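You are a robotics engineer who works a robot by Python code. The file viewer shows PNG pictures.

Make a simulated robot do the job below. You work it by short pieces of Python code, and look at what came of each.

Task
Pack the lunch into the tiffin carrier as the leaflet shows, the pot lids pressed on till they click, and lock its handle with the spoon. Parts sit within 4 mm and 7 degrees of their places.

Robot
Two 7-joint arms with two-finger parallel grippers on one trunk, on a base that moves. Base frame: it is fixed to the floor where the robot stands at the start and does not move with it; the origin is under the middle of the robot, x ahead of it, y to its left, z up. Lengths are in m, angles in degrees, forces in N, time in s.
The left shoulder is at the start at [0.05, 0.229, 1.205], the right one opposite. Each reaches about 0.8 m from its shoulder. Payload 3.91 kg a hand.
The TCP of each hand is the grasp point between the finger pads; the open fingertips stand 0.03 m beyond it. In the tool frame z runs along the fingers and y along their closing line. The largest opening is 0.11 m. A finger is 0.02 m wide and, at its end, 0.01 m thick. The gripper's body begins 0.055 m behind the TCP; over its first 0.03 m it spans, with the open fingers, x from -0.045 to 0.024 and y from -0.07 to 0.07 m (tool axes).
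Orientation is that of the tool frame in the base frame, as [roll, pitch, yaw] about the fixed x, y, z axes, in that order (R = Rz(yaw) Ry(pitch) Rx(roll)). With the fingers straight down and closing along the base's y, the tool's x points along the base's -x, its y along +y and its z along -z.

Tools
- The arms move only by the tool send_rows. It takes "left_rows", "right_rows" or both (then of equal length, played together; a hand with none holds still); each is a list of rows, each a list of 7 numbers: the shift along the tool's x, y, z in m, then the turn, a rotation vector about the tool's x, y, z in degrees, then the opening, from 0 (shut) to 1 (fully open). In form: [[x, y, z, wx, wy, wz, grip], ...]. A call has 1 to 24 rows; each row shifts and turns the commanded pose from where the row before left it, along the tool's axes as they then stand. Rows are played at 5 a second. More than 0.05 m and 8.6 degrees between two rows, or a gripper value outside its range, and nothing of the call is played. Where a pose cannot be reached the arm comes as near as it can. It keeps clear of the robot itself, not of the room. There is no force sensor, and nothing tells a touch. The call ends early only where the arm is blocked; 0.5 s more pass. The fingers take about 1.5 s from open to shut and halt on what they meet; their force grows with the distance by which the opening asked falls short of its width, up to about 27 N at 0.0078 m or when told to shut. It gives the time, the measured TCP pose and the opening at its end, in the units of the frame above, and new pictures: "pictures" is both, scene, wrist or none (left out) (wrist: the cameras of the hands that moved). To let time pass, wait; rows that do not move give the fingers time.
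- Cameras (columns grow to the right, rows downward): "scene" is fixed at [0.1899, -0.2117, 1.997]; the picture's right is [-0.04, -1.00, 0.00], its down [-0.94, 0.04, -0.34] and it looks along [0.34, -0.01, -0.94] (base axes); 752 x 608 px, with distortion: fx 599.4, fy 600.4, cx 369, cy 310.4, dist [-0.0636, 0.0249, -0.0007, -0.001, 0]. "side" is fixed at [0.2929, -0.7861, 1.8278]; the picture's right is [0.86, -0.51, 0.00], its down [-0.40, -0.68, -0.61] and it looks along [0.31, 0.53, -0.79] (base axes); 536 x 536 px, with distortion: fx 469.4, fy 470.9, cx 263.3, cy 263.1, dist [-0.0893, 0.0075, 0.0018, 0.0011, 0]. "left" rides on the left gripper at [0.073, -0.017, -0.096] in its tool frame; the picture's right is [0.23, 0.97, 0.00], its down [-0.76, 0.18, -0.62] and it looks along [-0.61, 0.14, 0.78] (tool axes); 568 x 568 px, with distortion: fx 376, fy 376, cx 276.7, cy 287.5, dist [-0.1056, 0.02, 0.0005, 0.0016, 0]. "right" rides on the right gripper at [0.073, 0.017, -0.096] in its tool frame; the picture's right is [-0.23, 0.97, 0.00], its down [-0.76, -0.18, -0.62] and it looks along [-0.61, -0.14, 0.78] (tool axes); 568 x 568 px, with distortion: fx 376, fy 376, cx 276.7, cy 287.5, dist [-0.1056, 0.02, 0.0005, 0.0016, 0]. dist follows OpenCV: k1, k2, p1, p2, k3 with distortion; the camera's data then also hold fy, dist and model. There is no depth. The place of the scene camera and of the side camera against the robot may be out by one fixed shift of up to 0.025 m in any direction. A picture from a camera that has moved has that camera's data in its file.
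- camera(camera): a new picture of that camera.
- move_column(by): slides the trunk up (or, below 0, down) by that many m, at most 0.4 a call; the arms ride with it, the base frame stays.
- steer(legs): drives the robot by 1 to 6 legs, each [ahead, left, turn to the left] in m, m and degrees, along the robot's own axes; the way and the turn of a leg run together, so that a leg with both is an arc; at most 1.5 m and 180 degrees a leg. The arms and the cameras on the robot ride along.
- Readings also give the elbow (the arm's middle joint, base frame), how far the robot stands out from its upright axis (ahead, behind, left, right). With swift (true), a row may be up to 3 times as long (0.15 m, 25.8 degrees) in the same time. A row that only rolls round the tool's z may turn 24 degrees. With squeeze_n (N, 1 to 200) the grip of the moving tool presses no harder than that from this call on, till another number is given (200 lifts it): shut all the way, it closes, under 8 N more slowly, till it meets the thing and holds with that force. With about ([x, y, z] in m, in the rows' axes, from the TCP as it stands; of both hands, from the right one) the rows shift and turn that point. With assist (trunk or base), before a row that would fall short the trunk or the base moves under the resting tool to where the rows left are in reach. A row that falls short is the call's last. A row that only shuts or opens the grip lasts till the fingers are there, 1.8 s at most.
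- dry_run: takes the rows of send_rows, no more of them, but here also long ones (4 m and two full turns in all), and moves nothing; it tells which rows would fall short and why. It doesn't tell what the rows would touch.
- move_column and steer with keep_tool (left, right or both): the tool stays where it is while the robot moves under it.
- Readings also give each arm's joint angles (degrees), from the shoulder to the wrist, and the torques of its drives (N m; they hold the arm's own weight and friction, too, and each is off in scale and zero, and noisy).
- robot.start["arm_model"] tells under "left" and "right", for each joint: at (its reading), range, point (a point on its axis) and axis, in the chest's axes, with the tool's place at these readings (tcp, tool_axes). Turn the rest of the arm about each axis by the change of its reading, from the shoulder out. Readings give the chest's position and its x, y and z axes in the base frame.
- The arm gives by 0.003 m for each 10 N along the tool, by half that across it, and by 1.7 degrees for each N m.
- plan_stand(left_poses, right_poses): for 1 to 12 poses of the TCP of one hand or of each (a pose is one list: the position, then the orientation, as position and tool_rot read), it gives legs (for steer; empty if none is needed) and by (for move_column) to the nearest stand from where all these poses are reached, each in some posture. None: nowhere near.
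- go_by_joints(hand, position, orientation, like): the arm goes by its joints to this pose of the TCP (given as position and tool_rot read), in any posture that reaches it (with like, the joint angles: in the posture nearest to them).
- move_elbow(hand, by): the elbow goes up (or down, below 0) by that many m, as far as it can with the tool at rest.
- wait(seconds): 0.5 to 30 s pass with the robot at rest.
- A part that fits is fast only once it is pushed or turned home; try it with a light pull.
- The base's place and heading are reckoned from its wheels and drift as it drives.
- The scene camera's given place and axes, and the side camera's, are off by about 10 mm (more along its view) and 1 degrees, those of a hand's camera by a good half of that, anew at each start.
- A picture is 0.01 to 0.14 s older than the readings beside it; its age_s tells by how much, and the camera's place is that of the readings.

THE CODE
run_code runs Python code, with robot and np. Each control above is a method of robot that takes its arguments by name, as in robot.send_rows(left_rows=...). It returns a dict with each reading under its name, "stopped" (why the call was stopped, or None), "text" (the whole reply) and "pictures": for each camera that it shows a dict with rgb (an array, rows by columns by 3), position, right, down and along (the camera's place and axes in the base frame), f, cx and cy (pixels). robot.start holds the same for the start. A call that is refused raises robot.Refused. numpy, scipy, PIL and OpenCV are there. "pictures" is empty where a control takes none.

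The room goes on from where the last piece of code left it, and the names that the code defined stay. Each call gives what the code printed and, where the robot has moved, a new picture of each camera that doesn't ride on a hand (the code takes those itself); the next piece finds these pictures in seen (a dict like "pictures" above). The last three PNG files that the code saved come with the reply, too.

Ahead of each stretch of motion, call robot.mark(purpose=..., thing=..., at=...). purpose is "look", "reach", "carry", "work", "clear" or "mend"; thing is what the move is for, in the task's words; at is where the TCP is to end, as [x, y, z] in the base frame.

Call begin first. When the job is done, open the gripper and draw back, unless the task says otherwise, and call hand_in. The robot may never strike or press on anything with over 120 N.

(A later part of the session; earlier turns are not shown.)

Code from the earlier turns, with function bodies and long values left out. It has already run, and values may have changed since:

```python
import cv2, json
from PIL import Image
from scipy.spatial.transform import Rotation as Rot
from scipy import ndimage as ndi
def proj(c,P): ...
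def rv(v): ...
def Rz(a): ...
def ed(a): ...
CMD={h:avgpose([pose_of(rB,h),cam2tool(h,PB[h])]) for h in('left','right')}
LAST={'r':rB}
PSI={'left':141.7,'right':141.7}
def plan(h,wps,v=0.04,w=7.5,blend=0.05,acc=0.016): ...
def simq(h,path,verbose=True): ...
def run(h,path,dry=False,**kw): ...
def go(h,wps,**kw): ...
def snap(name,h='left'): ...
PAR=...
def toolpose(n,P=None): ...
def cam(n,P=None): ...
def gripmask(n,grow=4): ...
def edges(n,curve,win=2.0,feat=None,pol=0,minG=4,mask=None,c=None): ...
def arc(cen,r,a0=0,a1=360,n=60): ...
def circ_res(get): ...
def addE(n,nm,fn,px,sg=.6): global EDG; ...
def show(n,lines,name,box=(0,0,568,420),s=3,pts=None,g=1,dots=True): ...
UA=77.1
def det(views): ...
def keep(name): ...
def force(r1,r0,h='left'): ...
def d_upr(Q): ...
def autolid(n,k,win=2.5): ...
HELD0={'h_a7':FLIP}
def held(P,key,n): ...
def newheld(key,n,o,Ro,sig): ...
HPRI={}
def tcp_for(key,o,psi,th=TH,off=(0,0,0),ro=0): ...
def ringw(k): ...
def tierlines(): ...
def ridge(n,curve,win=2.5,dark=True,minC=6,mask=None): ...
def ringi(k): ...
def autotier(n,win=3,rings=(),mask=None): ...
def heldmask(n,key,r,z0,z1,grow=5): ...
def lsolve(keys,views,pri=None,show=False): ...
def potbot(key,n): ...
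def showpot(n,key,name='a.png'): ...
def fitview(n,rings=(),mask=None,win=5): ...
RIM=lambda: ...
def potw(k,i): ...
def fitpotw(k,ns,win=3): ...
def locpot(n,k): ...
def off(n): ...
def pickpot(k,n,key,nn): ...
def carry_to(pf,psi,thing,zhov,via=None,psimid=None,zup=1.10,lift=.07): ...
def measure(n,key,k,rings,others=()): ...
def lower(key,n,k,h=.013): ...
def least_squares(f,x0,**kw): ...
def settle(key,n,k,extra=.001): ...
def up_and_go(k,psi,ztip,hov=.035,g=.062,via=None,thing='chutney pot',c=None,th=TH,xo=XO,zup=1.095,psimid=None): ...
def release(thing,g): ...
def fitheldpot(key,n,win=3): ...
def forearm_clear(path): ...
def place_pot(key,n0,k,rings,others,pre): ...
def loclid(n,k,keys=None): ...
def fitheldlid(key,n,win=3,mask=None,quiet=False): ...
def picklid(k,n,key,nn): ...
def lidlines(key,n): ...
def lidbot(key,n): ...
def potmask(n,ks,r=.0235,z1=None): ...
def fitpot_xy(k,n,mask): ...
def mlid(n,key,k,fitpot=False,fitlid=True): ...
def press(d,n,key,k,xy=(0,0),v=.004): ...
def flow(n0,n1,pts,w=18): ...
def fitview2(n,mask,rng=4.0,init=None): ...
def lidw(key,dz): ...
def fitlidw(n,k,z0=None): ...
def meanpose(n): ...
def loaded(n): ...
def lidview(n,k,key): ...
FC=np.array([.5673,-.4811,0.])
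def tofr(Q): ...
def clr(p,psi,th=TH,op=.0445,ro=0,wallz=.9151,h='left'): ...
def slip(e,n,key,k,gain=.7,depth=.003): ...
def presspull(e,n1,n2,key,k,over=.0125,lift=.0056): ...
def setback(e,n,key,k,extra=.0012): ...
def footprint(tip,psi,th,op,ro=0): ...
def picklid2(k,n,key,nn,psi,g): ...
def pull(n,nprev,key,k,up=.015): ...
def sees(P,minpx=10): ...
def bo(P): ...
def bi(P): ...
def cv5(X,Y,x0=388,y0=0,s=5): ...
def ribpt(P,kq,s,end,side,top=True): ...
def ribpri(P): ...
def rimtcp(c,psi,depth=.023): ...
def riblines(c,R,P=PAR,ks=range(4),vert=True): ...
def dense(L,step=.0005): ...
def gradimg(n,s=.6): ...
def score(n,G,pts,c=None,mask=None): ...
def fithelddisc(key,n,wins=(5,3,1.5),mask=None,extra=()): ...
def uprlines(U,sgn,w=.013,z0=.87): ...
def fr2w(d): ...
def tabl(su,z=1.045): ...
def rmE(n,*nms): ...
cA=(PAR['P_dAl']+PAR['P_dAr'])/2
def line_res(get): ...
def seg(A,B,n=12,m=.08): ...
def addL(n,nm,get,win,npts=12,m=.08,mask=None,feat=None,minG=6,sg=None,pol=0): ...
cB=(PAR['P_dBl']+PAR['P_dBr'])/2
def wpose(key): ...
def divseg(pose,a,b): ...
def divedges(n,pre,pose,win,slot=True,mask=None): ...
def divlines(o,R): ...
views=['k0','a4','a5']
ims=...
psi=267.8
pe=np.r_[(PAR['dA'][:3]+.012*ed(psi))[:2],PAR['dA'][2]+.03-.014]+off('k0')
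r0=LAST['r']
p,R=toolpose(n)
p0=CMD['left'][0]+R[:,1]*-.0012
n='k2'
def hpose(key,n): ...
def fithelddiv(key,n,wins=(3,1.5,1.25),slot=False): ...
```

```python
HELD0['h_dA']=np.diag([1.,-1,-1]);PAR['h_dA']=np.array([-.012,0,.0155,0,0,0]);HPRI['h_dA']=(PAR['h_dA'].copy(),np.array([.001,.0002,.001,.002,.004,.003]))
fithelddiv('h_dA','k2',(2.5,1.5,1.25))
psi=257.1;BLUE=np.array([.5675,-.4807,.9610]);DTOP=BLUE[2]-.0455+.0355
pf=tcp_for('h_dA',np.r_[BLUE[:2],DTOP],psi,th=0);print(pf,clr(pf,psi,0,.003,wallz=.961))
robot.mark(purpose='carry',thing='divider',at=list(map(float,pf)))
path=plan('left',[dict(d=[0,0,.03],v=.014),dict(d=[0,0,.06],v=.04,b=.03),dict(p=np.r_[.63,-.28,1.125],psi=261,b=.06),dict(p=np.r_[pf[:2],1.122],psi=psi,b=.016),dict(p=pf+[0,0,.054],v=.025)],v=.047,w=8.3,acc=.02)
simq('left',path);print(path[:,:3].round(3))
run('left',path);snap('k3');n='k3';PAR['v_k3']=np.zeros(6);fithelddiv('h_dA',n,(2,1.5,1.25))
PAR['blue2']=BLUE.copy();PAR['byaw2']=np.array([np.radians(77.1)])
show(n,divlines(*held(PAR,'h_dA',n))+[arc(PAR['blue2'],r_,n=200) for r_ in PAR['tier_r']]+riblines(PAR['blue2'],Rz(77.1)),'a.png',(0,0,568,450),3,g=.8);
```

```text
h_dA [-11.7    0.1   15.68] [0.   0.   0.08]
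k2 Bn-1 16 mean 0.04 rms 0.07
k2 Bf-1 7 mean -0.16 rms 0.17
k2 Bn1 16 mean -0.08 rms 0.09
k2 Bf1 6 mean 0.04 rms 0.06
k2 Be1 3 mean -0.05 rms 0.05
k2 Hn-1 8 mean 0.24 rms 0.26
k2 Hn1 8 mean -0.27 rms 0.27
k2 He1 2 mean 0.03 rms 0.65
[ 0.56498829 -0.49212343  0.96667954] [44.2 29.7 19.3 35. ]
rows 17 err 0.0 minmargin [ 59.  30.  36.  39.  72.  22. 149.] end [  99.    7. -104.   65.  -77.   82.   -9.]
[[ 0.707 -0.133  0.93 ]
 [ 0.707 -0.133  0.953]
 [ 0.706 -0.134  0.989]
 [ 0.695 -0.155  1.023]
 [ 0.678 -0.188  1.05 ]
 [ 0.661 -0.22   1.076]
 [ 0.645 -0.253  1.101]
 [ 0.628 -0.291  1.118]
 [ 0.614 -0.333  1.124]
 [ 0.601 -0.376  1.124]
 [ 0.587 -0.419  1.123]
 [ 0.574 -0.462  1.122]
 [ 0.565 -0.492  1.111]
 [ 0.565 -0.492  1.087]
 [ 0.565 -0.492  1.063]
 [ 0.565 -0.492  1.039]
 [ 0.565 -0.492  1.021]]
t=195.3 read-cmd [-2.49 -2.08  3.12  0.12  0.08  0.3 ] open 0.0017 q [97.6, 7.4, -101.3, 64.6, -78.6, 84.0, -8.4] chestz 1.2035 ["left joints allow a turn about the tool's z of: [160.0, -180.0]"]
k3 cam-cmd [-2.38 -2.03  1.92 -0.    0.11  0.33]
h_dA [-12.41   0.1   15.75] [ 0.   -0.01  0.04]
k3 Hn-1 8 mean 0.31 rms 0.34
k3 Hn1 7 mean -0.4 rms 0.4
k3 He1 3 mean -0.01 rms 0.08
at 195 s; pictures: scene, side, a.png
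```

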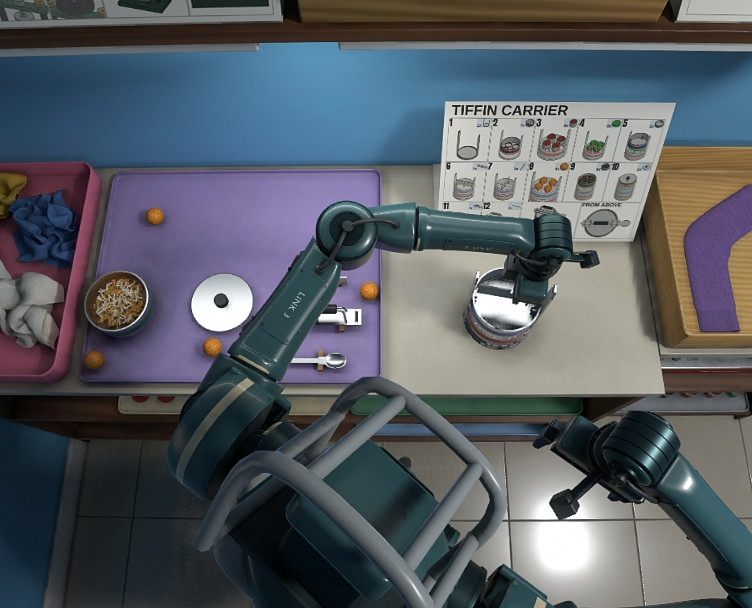

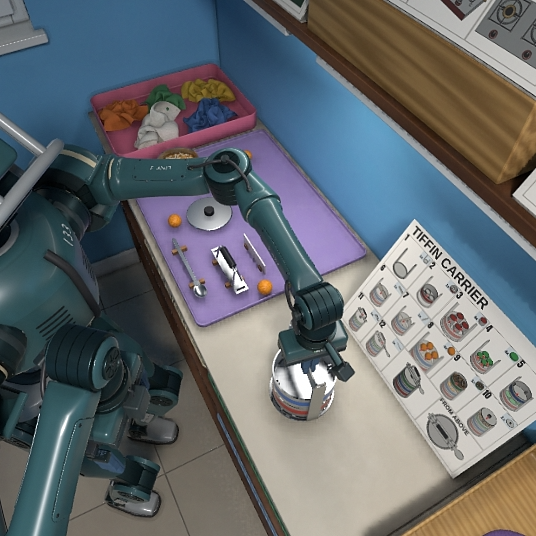

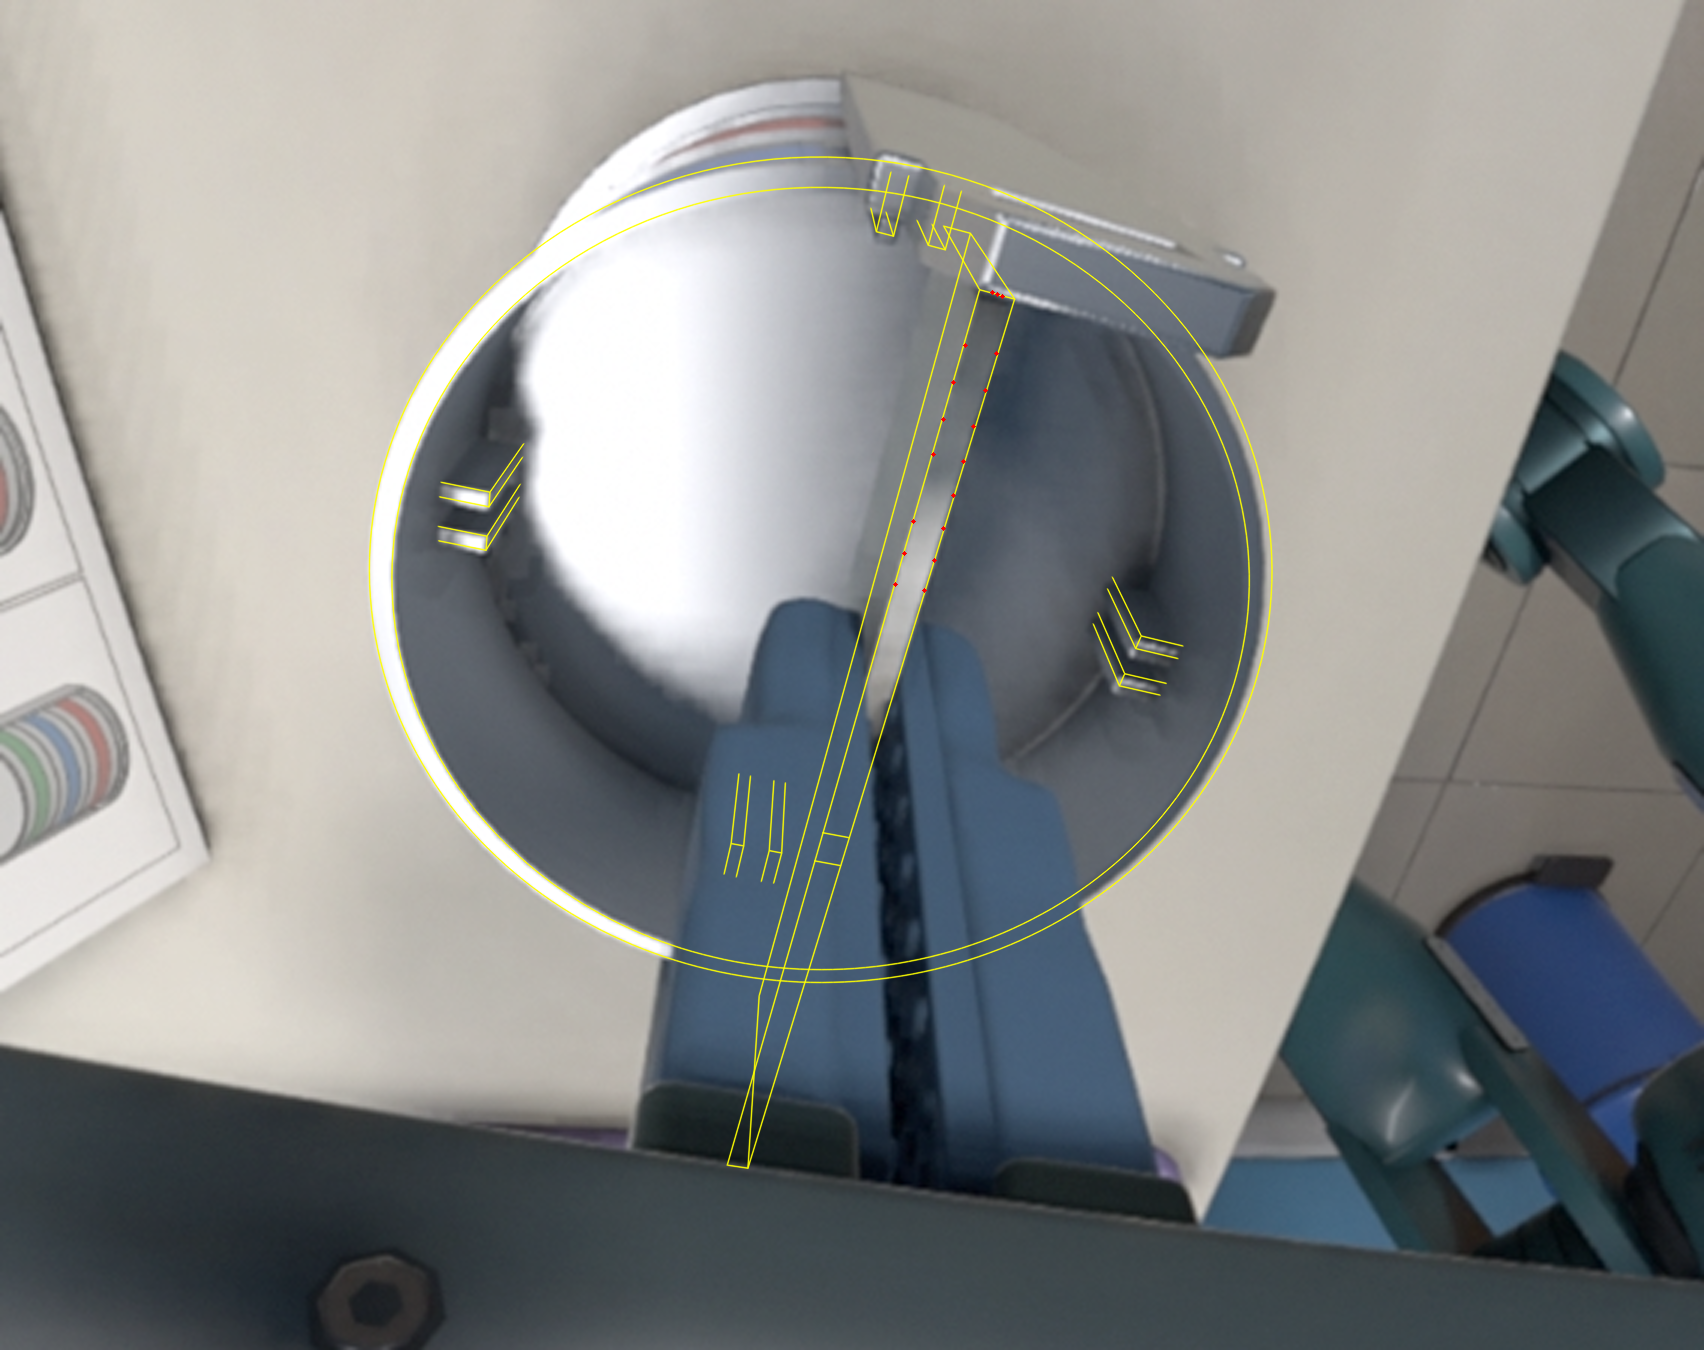

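```python
PAR['h_dA'][0]=-.0118;rmE('k3','He1');HPRI['h_dA'][0][0]=-.0118;HPRI['h_dA'][1][0]=.0001
def hullmask(n,q,grow=3):
    c=cam(n);q=q[((q-c['position'])@c['R'])[:,2]>0.45*np.linalg.norm(q-c['position'],axis=1)];m=np.zeros((568,568),np.uint8)
    if len(q)>2: cv2.fillConvexPoly(m,cv2.convexHull(np.round(proj(c,q)).astype(np.int32)),1)
    return ndi.binary_dilation(m>0,iterations=grow)
def uprmask(n,z0=.93):
    m=False
    for su in(-1,1): m=m|hullmask(n,np.array([[su*u,v,z] for u in(.0658,.0708) for v in np.linspace(-.0135,.0135,5) for z in np.linspace(z0,1.046,30)])@Rz(UA).T+FC)
    return m
def divmask(n,o,R):
    L,t,s=PAR['div'];h=PAR['divh'][0];return hullmask(n,np.array([[x,y,z] for x in np.linspace(-L,L,15) for y in(-t,t) for z in(0,-h)])@R.T+o)
b2o=circ_res(lambda P:(P['blue2'],P['tier_r'][0]));b2i=circ_res(lambda P:(P['blue2'],P['tier_r'][1]))
def bpose2(P): return P['blue2'],rv(np.array([0,0,P['byaw2'][0]]))
def ribseg(pose,a,b):
    def get(P):
        o,R=pose(P);return o+R@ribpt(P,*a),o+R@ribpt(P,*b)
    return get
def ribedges(n,pose,win,mask=None,ks=range(4)):
    for kq in ks:
        for s in(-1,1):
            for sd in(0,1): addL(n,f'rb{kq}{s}{sd}',ribseg(pose,(kq,s,'i',sd),(kq,s,'o',sd)),win,4,.22,mask=mask,minG=10,sg=.6)
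def fitblue(n,mask,keys=(),wins=(3,1.5,1.25),ribs=True):
    PAR.setdefault('v_'+n,np.zeros(6))
    for w in wins:
        for nm,fn_,i in(('b2o',b2o,0),('b2i',b2i,1)): rmE(n,nm);addE(n,nm,fn_,edges(n,arc(PAR['blue2'],PAR['tier_r'][i],n=140),w,mask=mask))
        if ribs and w<2: ribedges(n,bpose2,w,mask)
        lsolve(['v_'+n]+list(keys if w<2 else ()),[n])
    print('view',n,(PAR['v_'+n][:3]*1000).round(2),np.degrees(PAR['v_'+n][3:]).round(2),'yaw',np.degrees(PAR['byaw2']).round(2))
n='k3';m=uprmask(n)|divmask(n,*held(PAR,'h_dA',n))
PAR['rib'][3]=.0228;PAR['rib'][4]=.0455
fitblue(n,m,['byaw2']);det([n])
def diverr(key,n,kq):
    o,Ro=held(PAR,key,n);c,Rb=bpose2(PAR);Rb=Rb@Rz(90*kq);L=PAR['div'][0];h=PAR['divh'][0]
    for nm,x in(('near',L),('mid',0),('far',-L)): print(nm,'bottom in slot axes',(((o+Ro@[x,0,-h])-c)@Rb*1000).round(2))
    mid=o+Ro@[0,0,-h];dy=np.degrees(np.arctan2(*(Rb.T@Ro[:,0])[[1,0]]));print('yaw err',round(dy,2));return np.r_[(c-mid)[:2],mid[2]],dy
e,dy=diverr('h_dA',n,2)
show(n,divlines(*held(PAR,'h_dA',n))+[arc(PAR['blue2'],r_,n=200) for r_ in PAR['tier_r']]+riblines(*bpose2(PAR),vert=False),'a.png',(110,110,440,280),6,g=.8);
```

```text
view k3 [-0.42 -0.71  1.06] [-0.    0.01  0.  ] yaw [76.85]
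k3 Hn-1 8 mean 0.31 rms 0.34
k3 Hn1 7 mean -0.4 rms 0.41
k3 b2o 89 mean 0.03 rms 0.25
k3 b2i 90 mean -0.08 rms 0.2
k3 rb1-10 4 mean -0.11 rms 0.11
k3 rb111 4 mean 0.02 rms 0.05
k3 rb3-10 4 mean -0.35 rms 0.41
k3 rb3-11 4 mean 0.06 rms 0.1
k3 rb310 4 mean 0.35 rms 0.35
k3 rb311 4 mean 0.0 rms 0.16
near bottom in slot axes [61.57 -1.19 11.44]
mid bottom in slot axes [ 2.37 -1.62 11.48]
far bottom in slot axes [-56.83  -2.05  11.51]
yaw err 0.42
at 195 s; pictures: a.png
```

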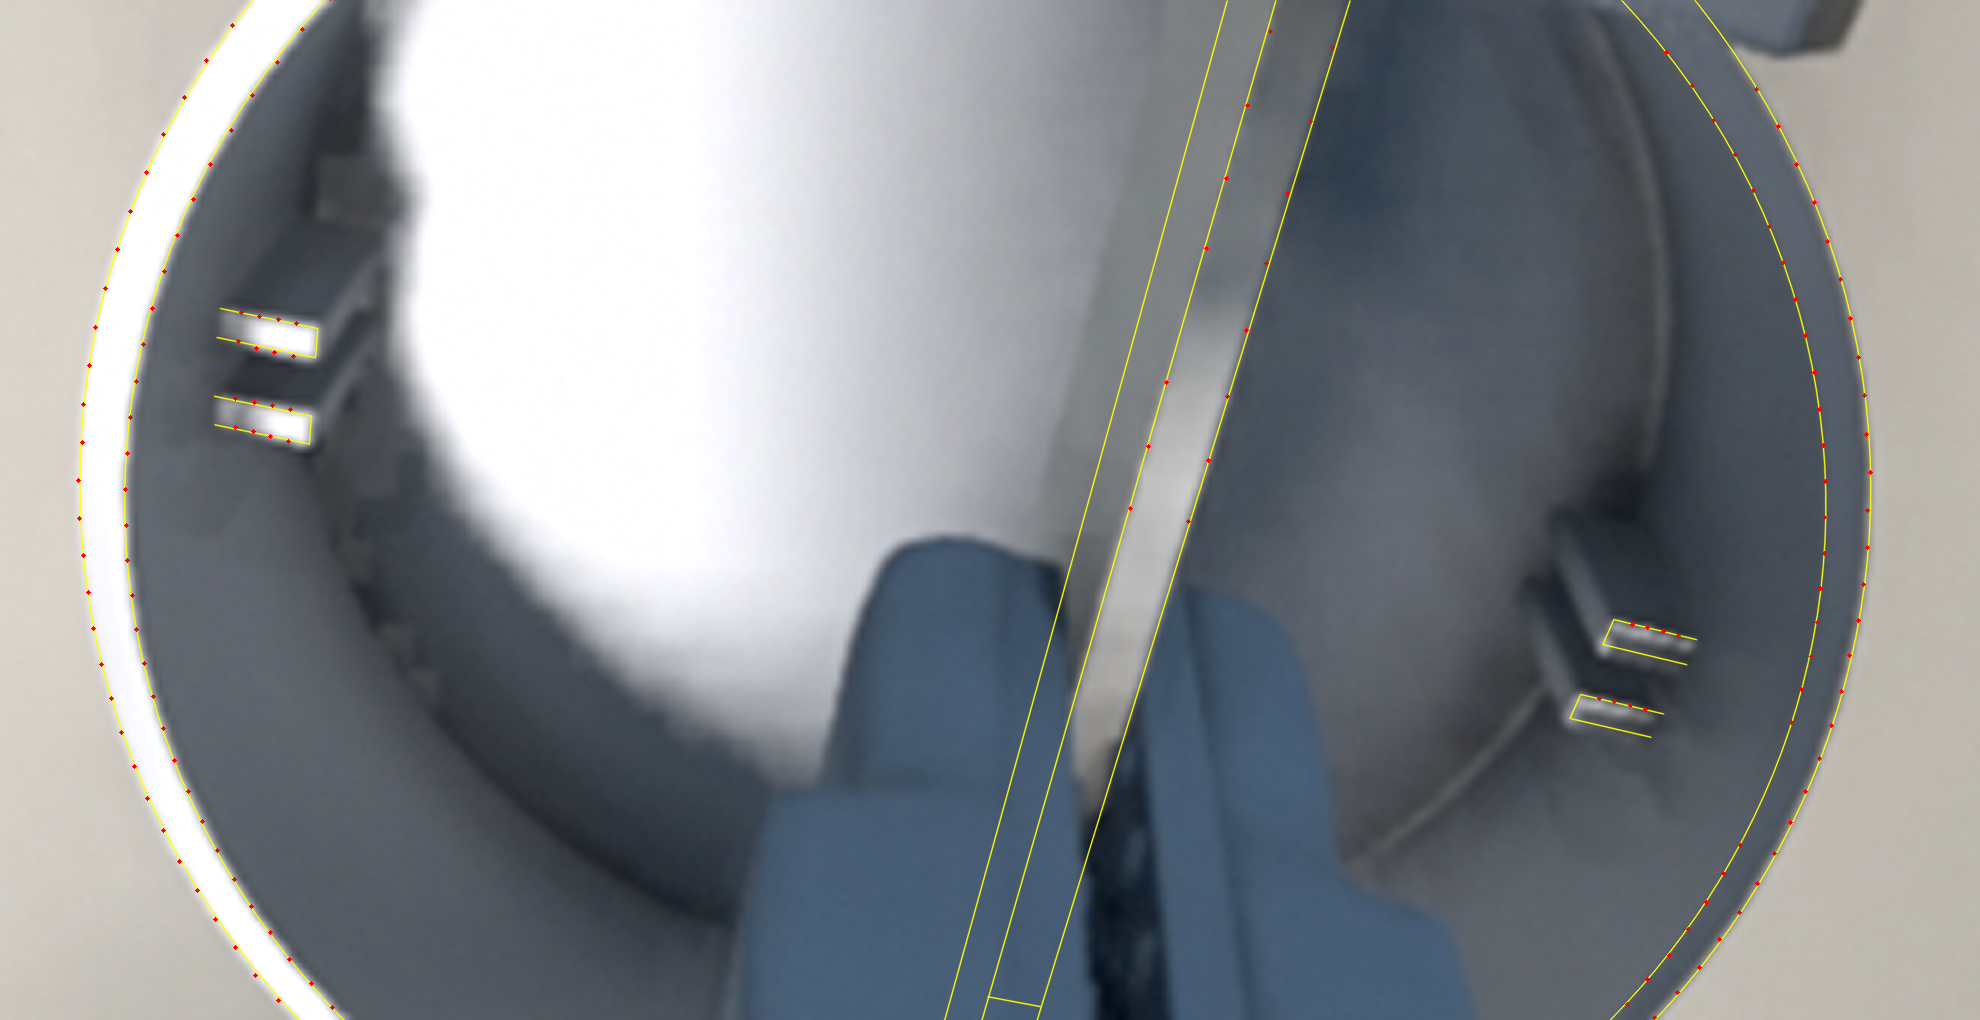

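```python
r0=LAST['r'];psi=PSI['left']-dy*.7
go('left',[dict(d=[e[0]*.75,e[1]*.75,-.006],psi=psi,v=.006,b=.002),dict(d=[0,0,(BLUE[2]-.0228+.004)-e[2]+.006],v=.009)]);print('F',force(LAST['r'],r0));RF0=LAST['r']
def mdiv(n,key,kq,keys=(),box=(60,0,520,400)):
    PAR.setdefault('v_'+n,np.zeros(6));PAR['v_'+n][:3]=[-.0004,-.0005,.001]
    m=uprmask(n)|divmask(n,*held(PAR,key,n));fitblue(n,m,keys,(4,2,1.5,1.25));det([n]);r=diverr(key,n,kq)
    show(n,divlines(*held(PAR,key,n))+[arc(PAR['blue2'],r_,n=200) for r_ in PAR['tier_r']]+riblines(*bpose2(PAR),vert=False),'a.png',box,4,g=.8);return r
snap('k4');e,dy=mdiv('k4','h_dA',2,['byaw2'])
```

```text
t=196.5 read-cmd [-3.18 -1.13  1.7  -0.1   0.02  0.09] open 0.0017 q [94.7, 7.7, -102.6, 64.9, -80.5, 81.3, -8.8] chestz 1.2035 ["left joints allow a turn about the tool's z of: [160.0, -180.0]"]
F [ 2.  -1.2 -1.8]
k4 cam-cmd [-1.94 -0.21  1.67 -0.02  0.12  0.05]
view k4 [-0.71 -1.17  1.07] [-0.    0.01  0.  ] yaw [77.09]
k4 b2o 86 mean -0.03 rms 0.22
k4 b2i 76 mean -0.0 rms 0.18
k4 rb1-10 4 mean -0.24 rms 0.24
k4 rb111 4 mean 0.21 rms 0.22
k4 rb3-10 4 mean -0.39 rms 0.48
k4 rb3-11 4 mean -0.05 rms 0.11
k4 rb310 4 mean 0.37 rms 0.38
k4 rb311 4 mean 0.06 rms 0.28
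near bottom in slot axes [ 59.48  -1.04 -19.32]
mid bottom in slot axes [  0.28  -0.76 -19.37]
far bottom in slot axes [-58.93  -0.48 -19.41]
yaw err -0.27
at 197 s; pictures: scene, side, a.png
```

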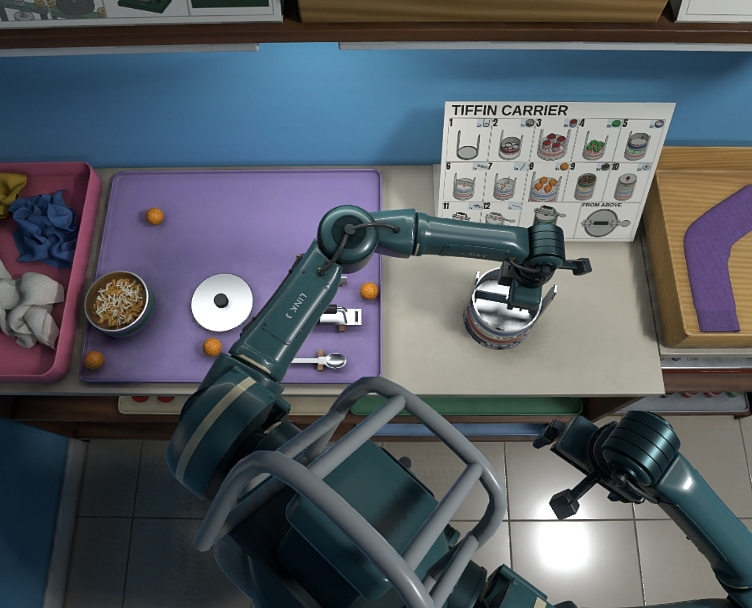

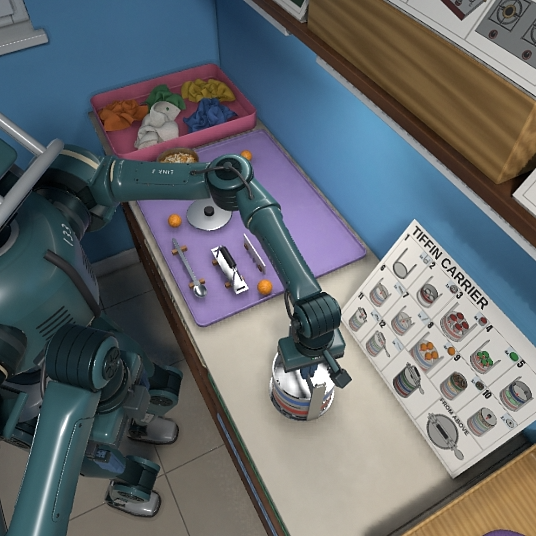

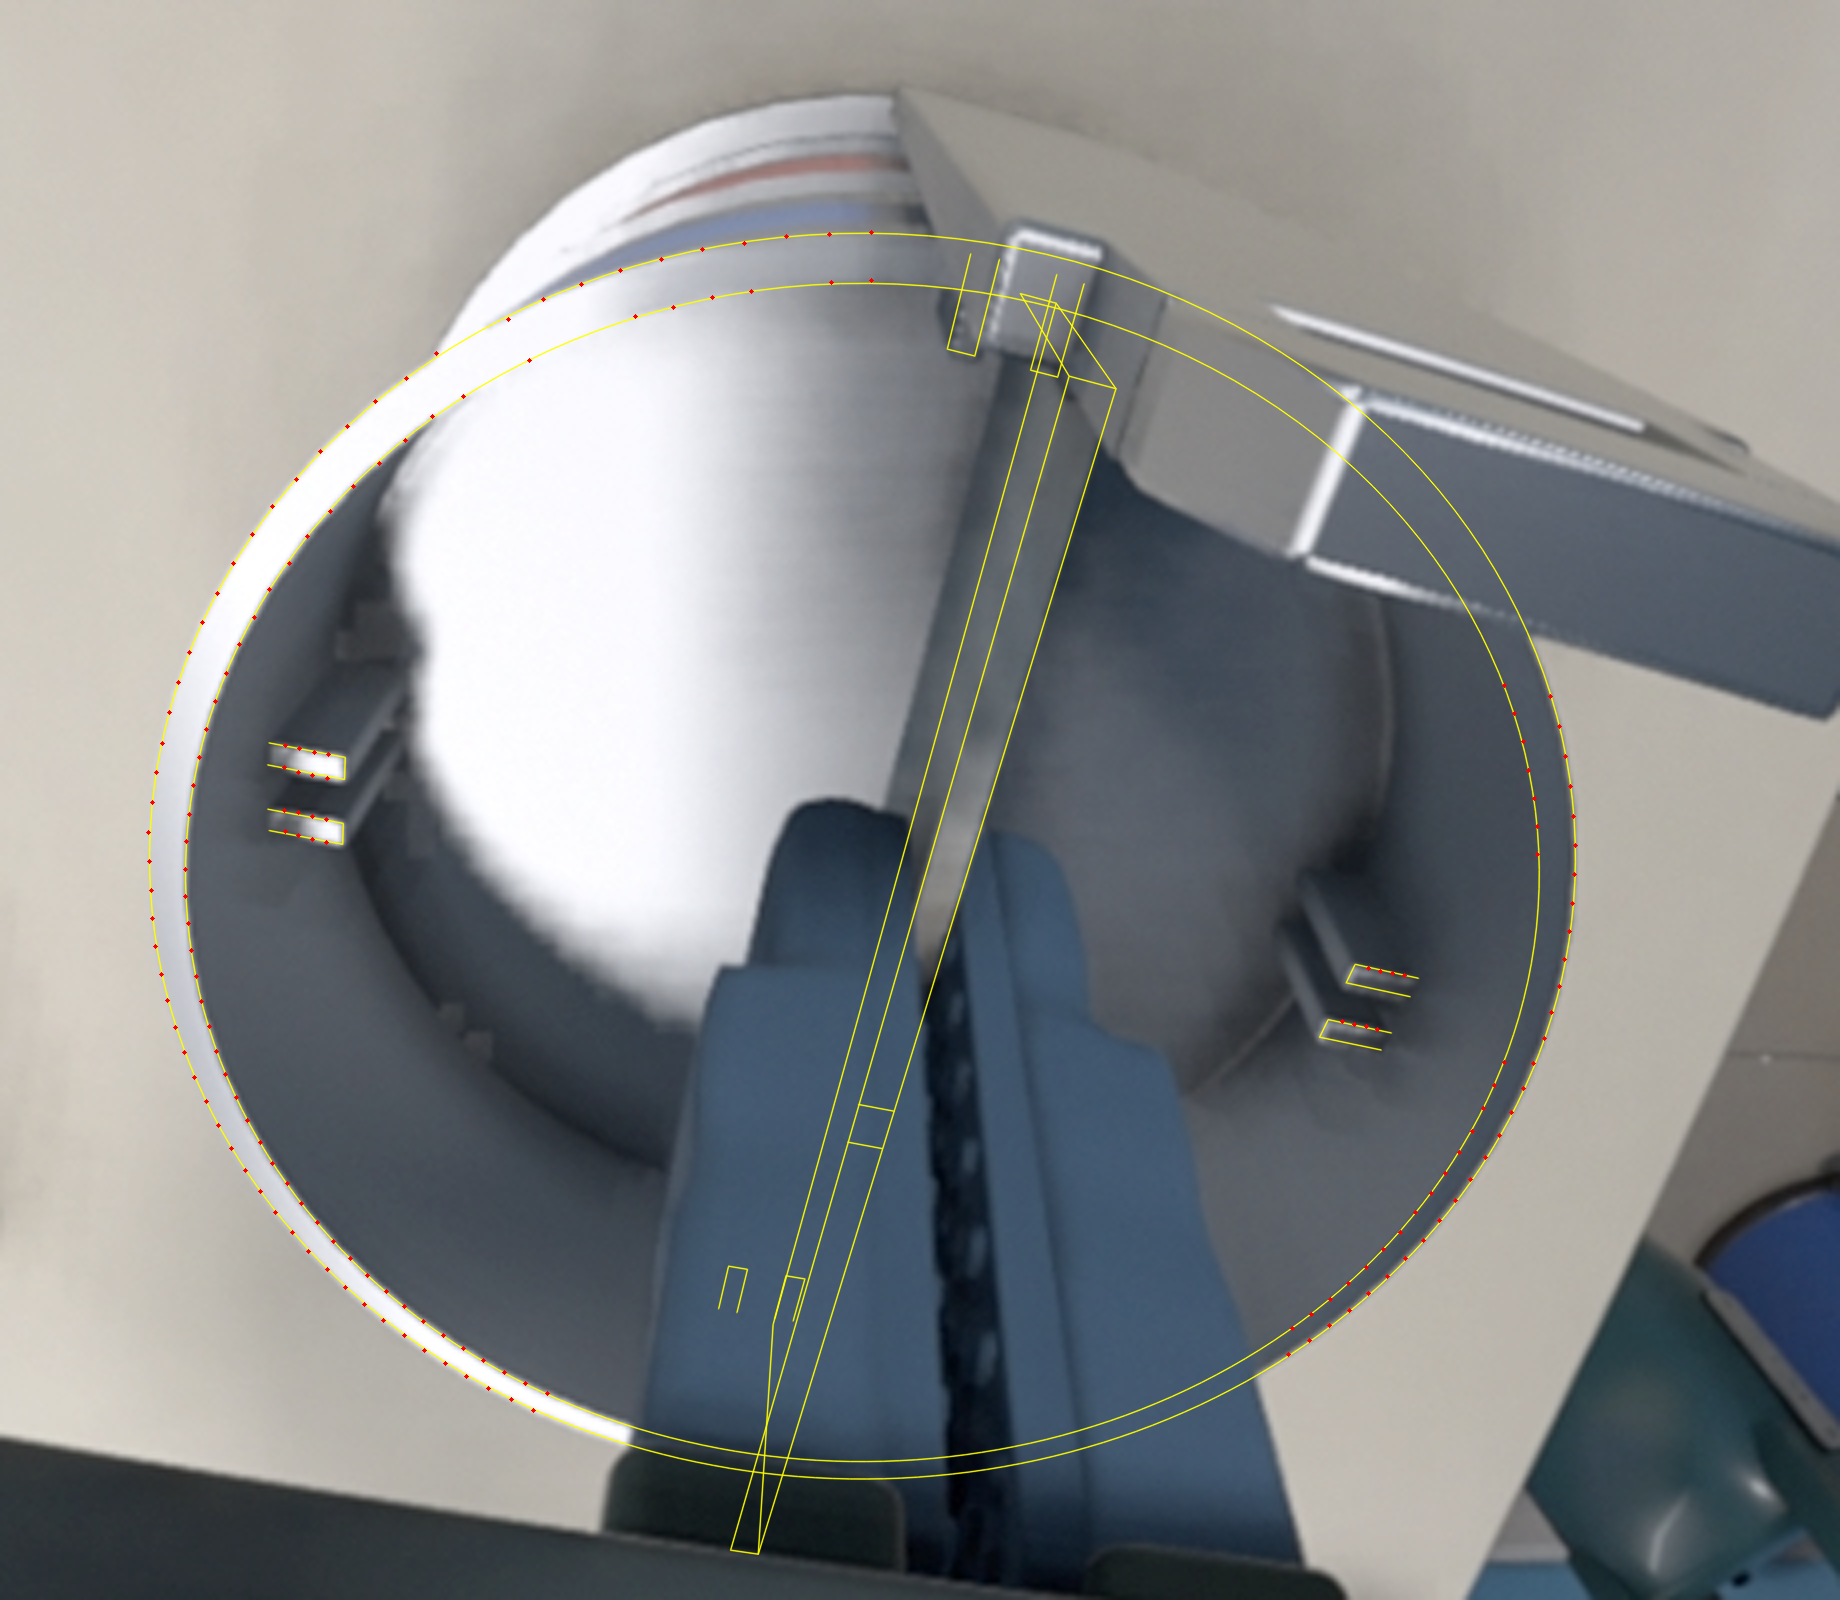

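```python
p0=CMD['left'][0];psi=PSI['left']+.15;dx=np.r_[e[:2]*.8,0]
run('left',np.array([np.r_[p0+dx+[0,0,z],psi,0,0,0] for z in(-.001,-.003,-.006,-.009)]));print('F',force(LAST['r'],RF0))
snap('k5');e,dy=mdiv('k5','h_dA',2,['byaw2'])
```

```text
t=197.7 read-cmd [ 0.59 -2.71  2.6  -0.07  0.12 -0.06] open 0.0017 q [93.8, 7.5, -103.0, 64.2, -81.0, 80.5, -9.3] chestz 1.2035 ["left joints allow a turn about the tool's z of: [160.0, -180.0]"]
F [-0.7  0.9  1.1]
k5 cam-cmd [ 0.77 -2.52  0.95 -0.04  0.17 -0.12]
view k5 [-0.39 -0.09  2.15] [-0.03 -0.02  0.  ] yaw [76.93]
k5 b2o 46 mean -0.03 rms 0.43
k5 b2i 23 mean 0.01 rms 0.52
k5 rb1-11 3 mean 0.02 rms 0.07
k5 rb110 2 mean -0.02 rms 0.11
near bottom in slot axes [ 58.94   2.22 -27.15]
mid bottom in slot axes [ -0.27   2.29 -27.22]
far bottom in slot axes [-59.47   2.36 -27.3 ]
yaw err -0.07
at 198 s; pictures: scene, side, a.png
```

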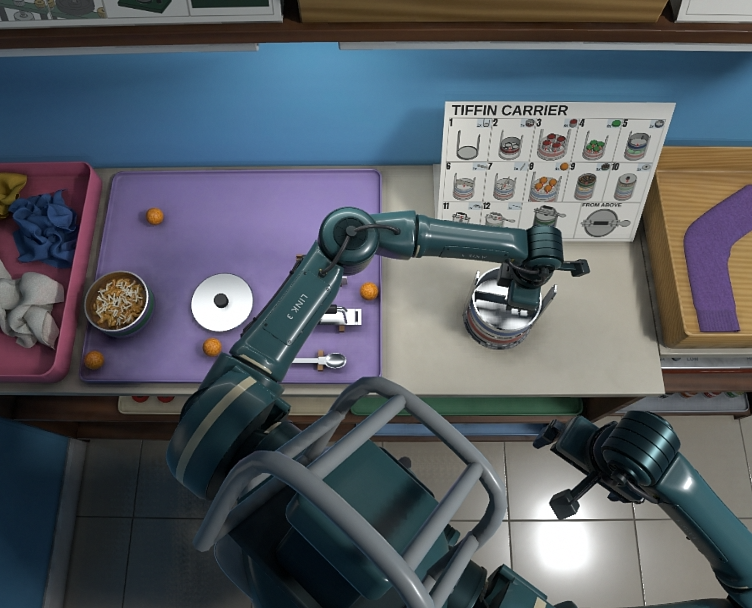

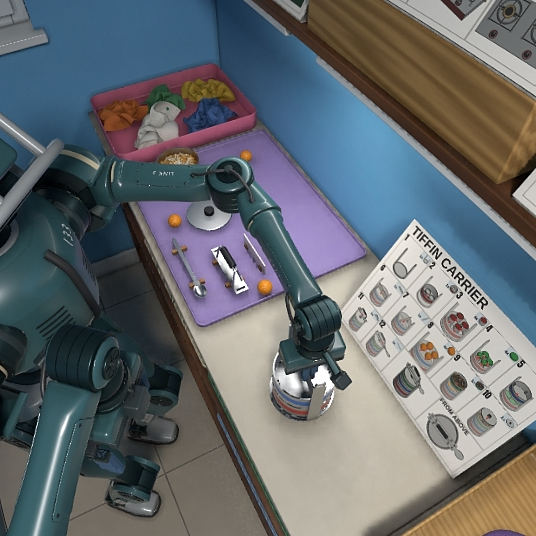

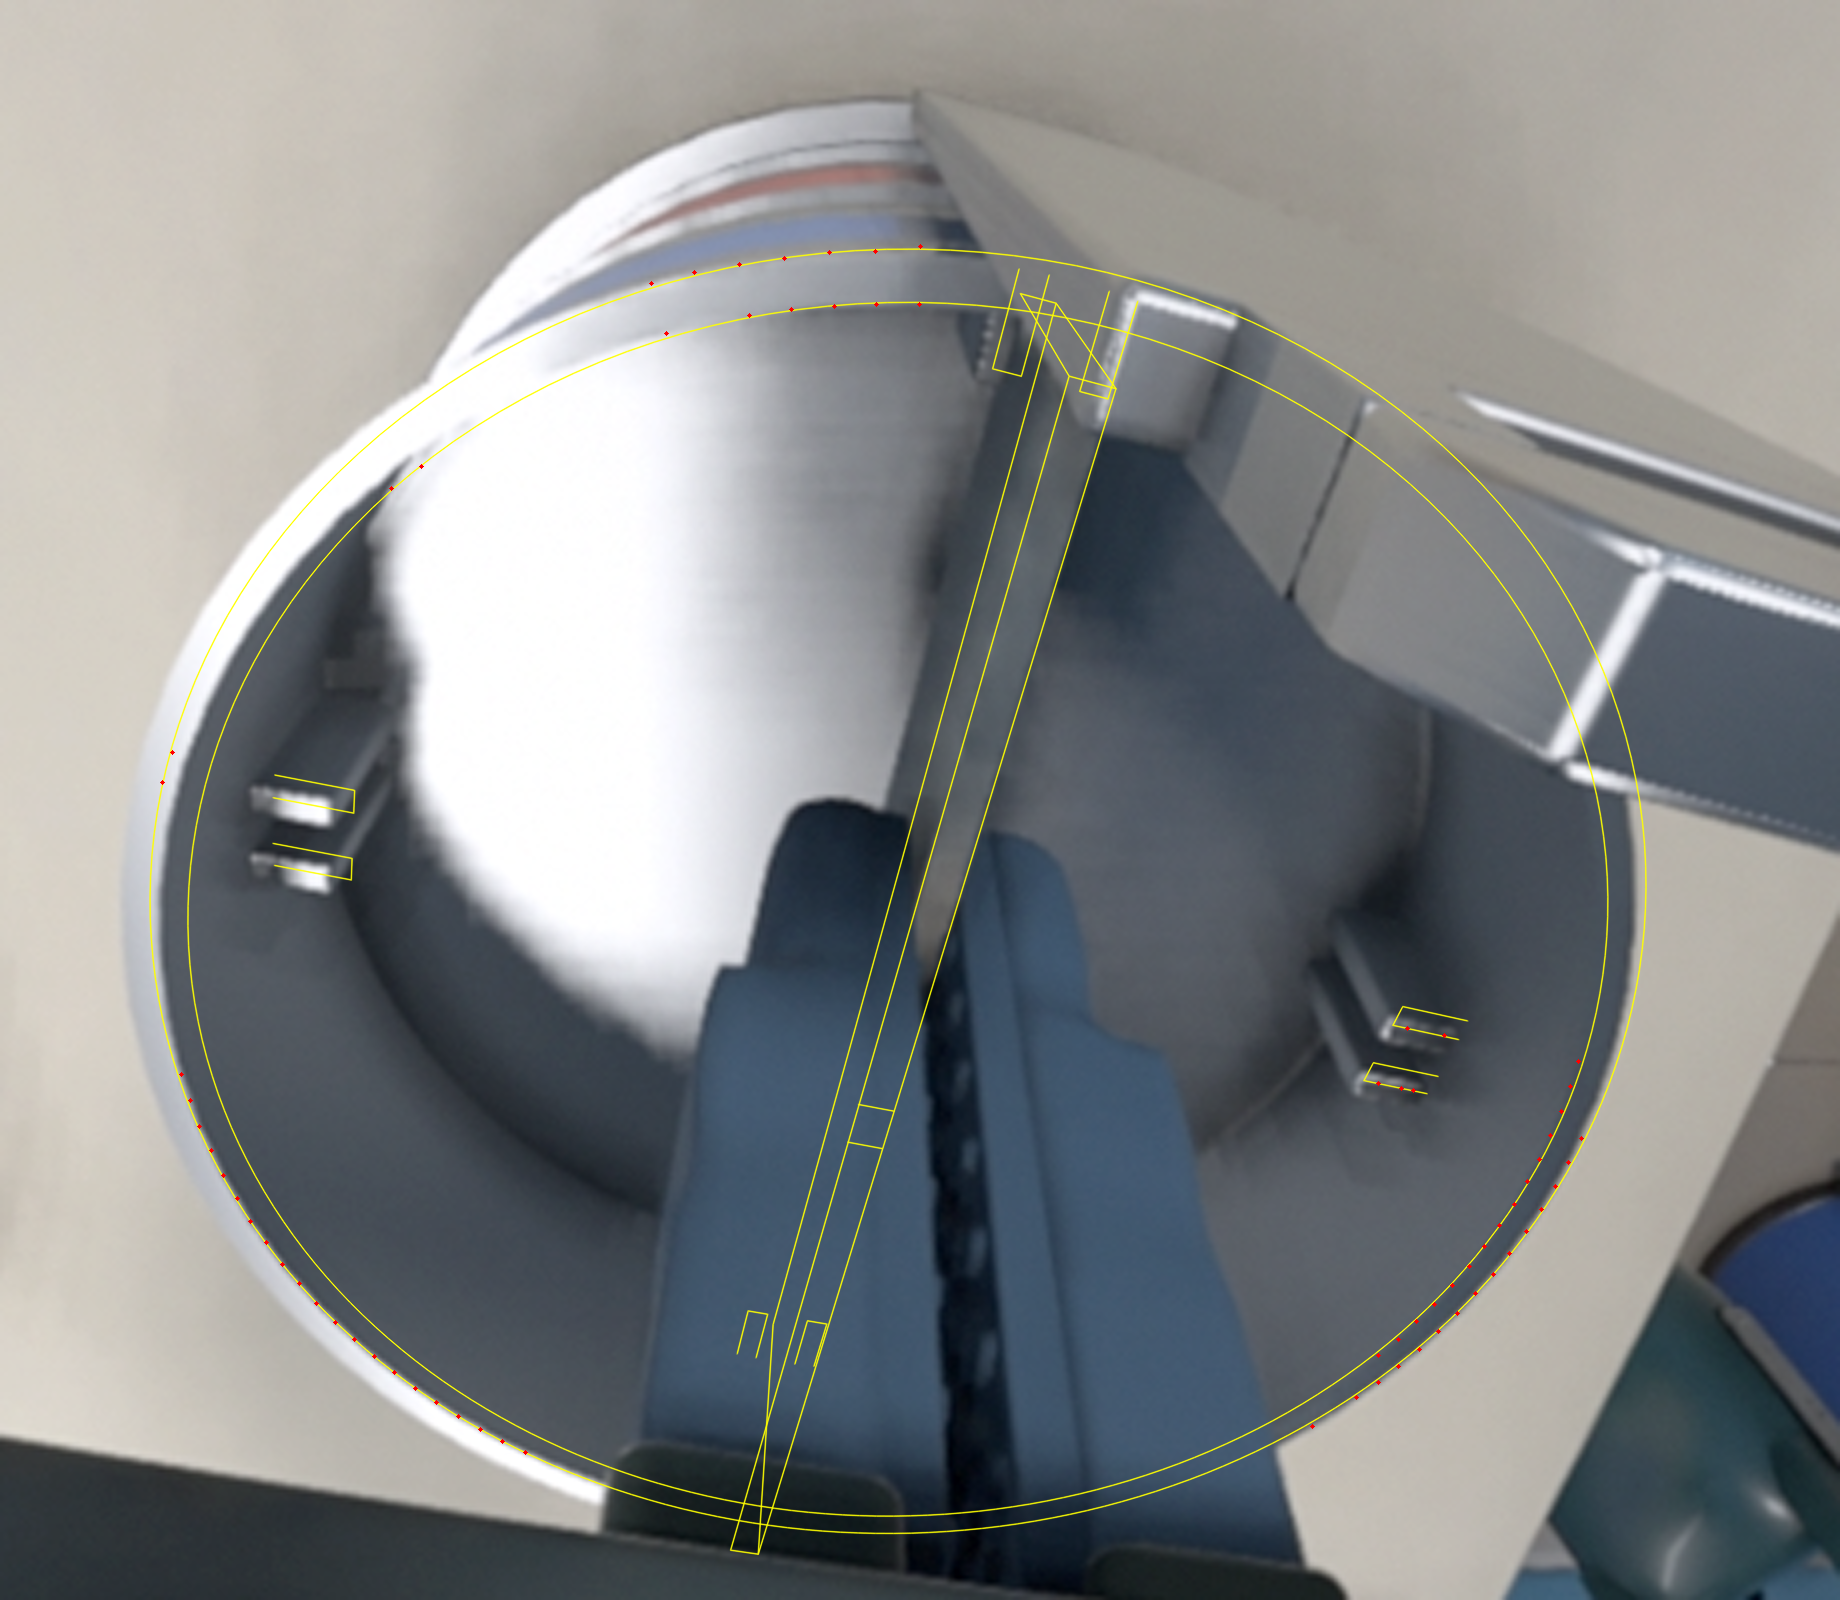

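```python
def search(n,pts,mask,rng=3.,step=.5,pen=1e4):
    PAR['v_'+n]=np.zeros(6);c=cam(n);G=gradimg(n,.8);bad=gripmask(n,7)|mask;u=proj(c,pts)
    ok=(((pts-c['position'])@c['R'])[:,2]>0.6*np.linalg.norm(pts-c['position'],axis=1))&np.all((u>14)&(u<553),1);ok[ok]&=~bad[u[ok,1].astype(int),u[ok,0].astype(int)];pts=pts[ok]
    g=np.arange(-rng,rng+.01,step)/1000
    best=max(((ndi.map_coordinates(G,proj(c,pts-[x,y,z])[:,::-1].T,order=1).mean()-pen*(x*x+y*y+z*z),(x,y,z)) for x in g for y in g for z in g));PAR['v_'+n][:3]=best[1]
def mdiv(n,key,kq,keys=(),box=(60,0,520,400),extra=None):
    PAR['v_'+n]=np.zeros(6);rmE(n)
    m=uprmask(n)|divmask(n,*held(PAR,key,n))
    search(n,np.vstack([arc(PAR['blue2'],r_,n=150) for r_ in PAR['tier_r']]),m);m=uprmask(n)|divmask(n,*held(PAR,key,n))
    fitblue(n,m,keys,(1.9,1.5,1.25));det([n]);r=diverr(key,n,kq)
    show(n,divlines(*held(PAR,key,n))+[arc(PAR['blue2'],r_,n=200) for r_ in PAR['tier_r']]+riblines(*bpose2(PAR),vert=False)+(extra or []),'a.png',box,4,g=.8);return r
e,dy=mdiv('k5','h_dA',2,['byaw2'])
```

```text
view k5 [-2.07 -0.06  0.18] [0.   0.01 0.  ] yaw [77.08]
k5 b2o 80 mean -0.02 rms 0.19
k5 b2i 71 mean 0.02 rms 0.16
k5 rb1-10 4 mean -0.16 rms 0.16
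k5 rb111 4 mean 0.19 rms 0.19
k5 rb3-10 4 mean -0.42 rms 0.54
k5 rb3-11 4 mean -0.03 rms 0.12
k5 rb310 4 mean 0.45 rms 0.49
k5 rb311 3 mean -0.07 rms 0.29
near bottom in slot axes [ 59.26   0.39 -29.14]
mid bottom in slot axes [  0.06   0.62 -29.19]
far bottom in slot axes [-59.14   0.84 -29.24]
yaw err -0.22
at 198 s; pictures: a.png
```

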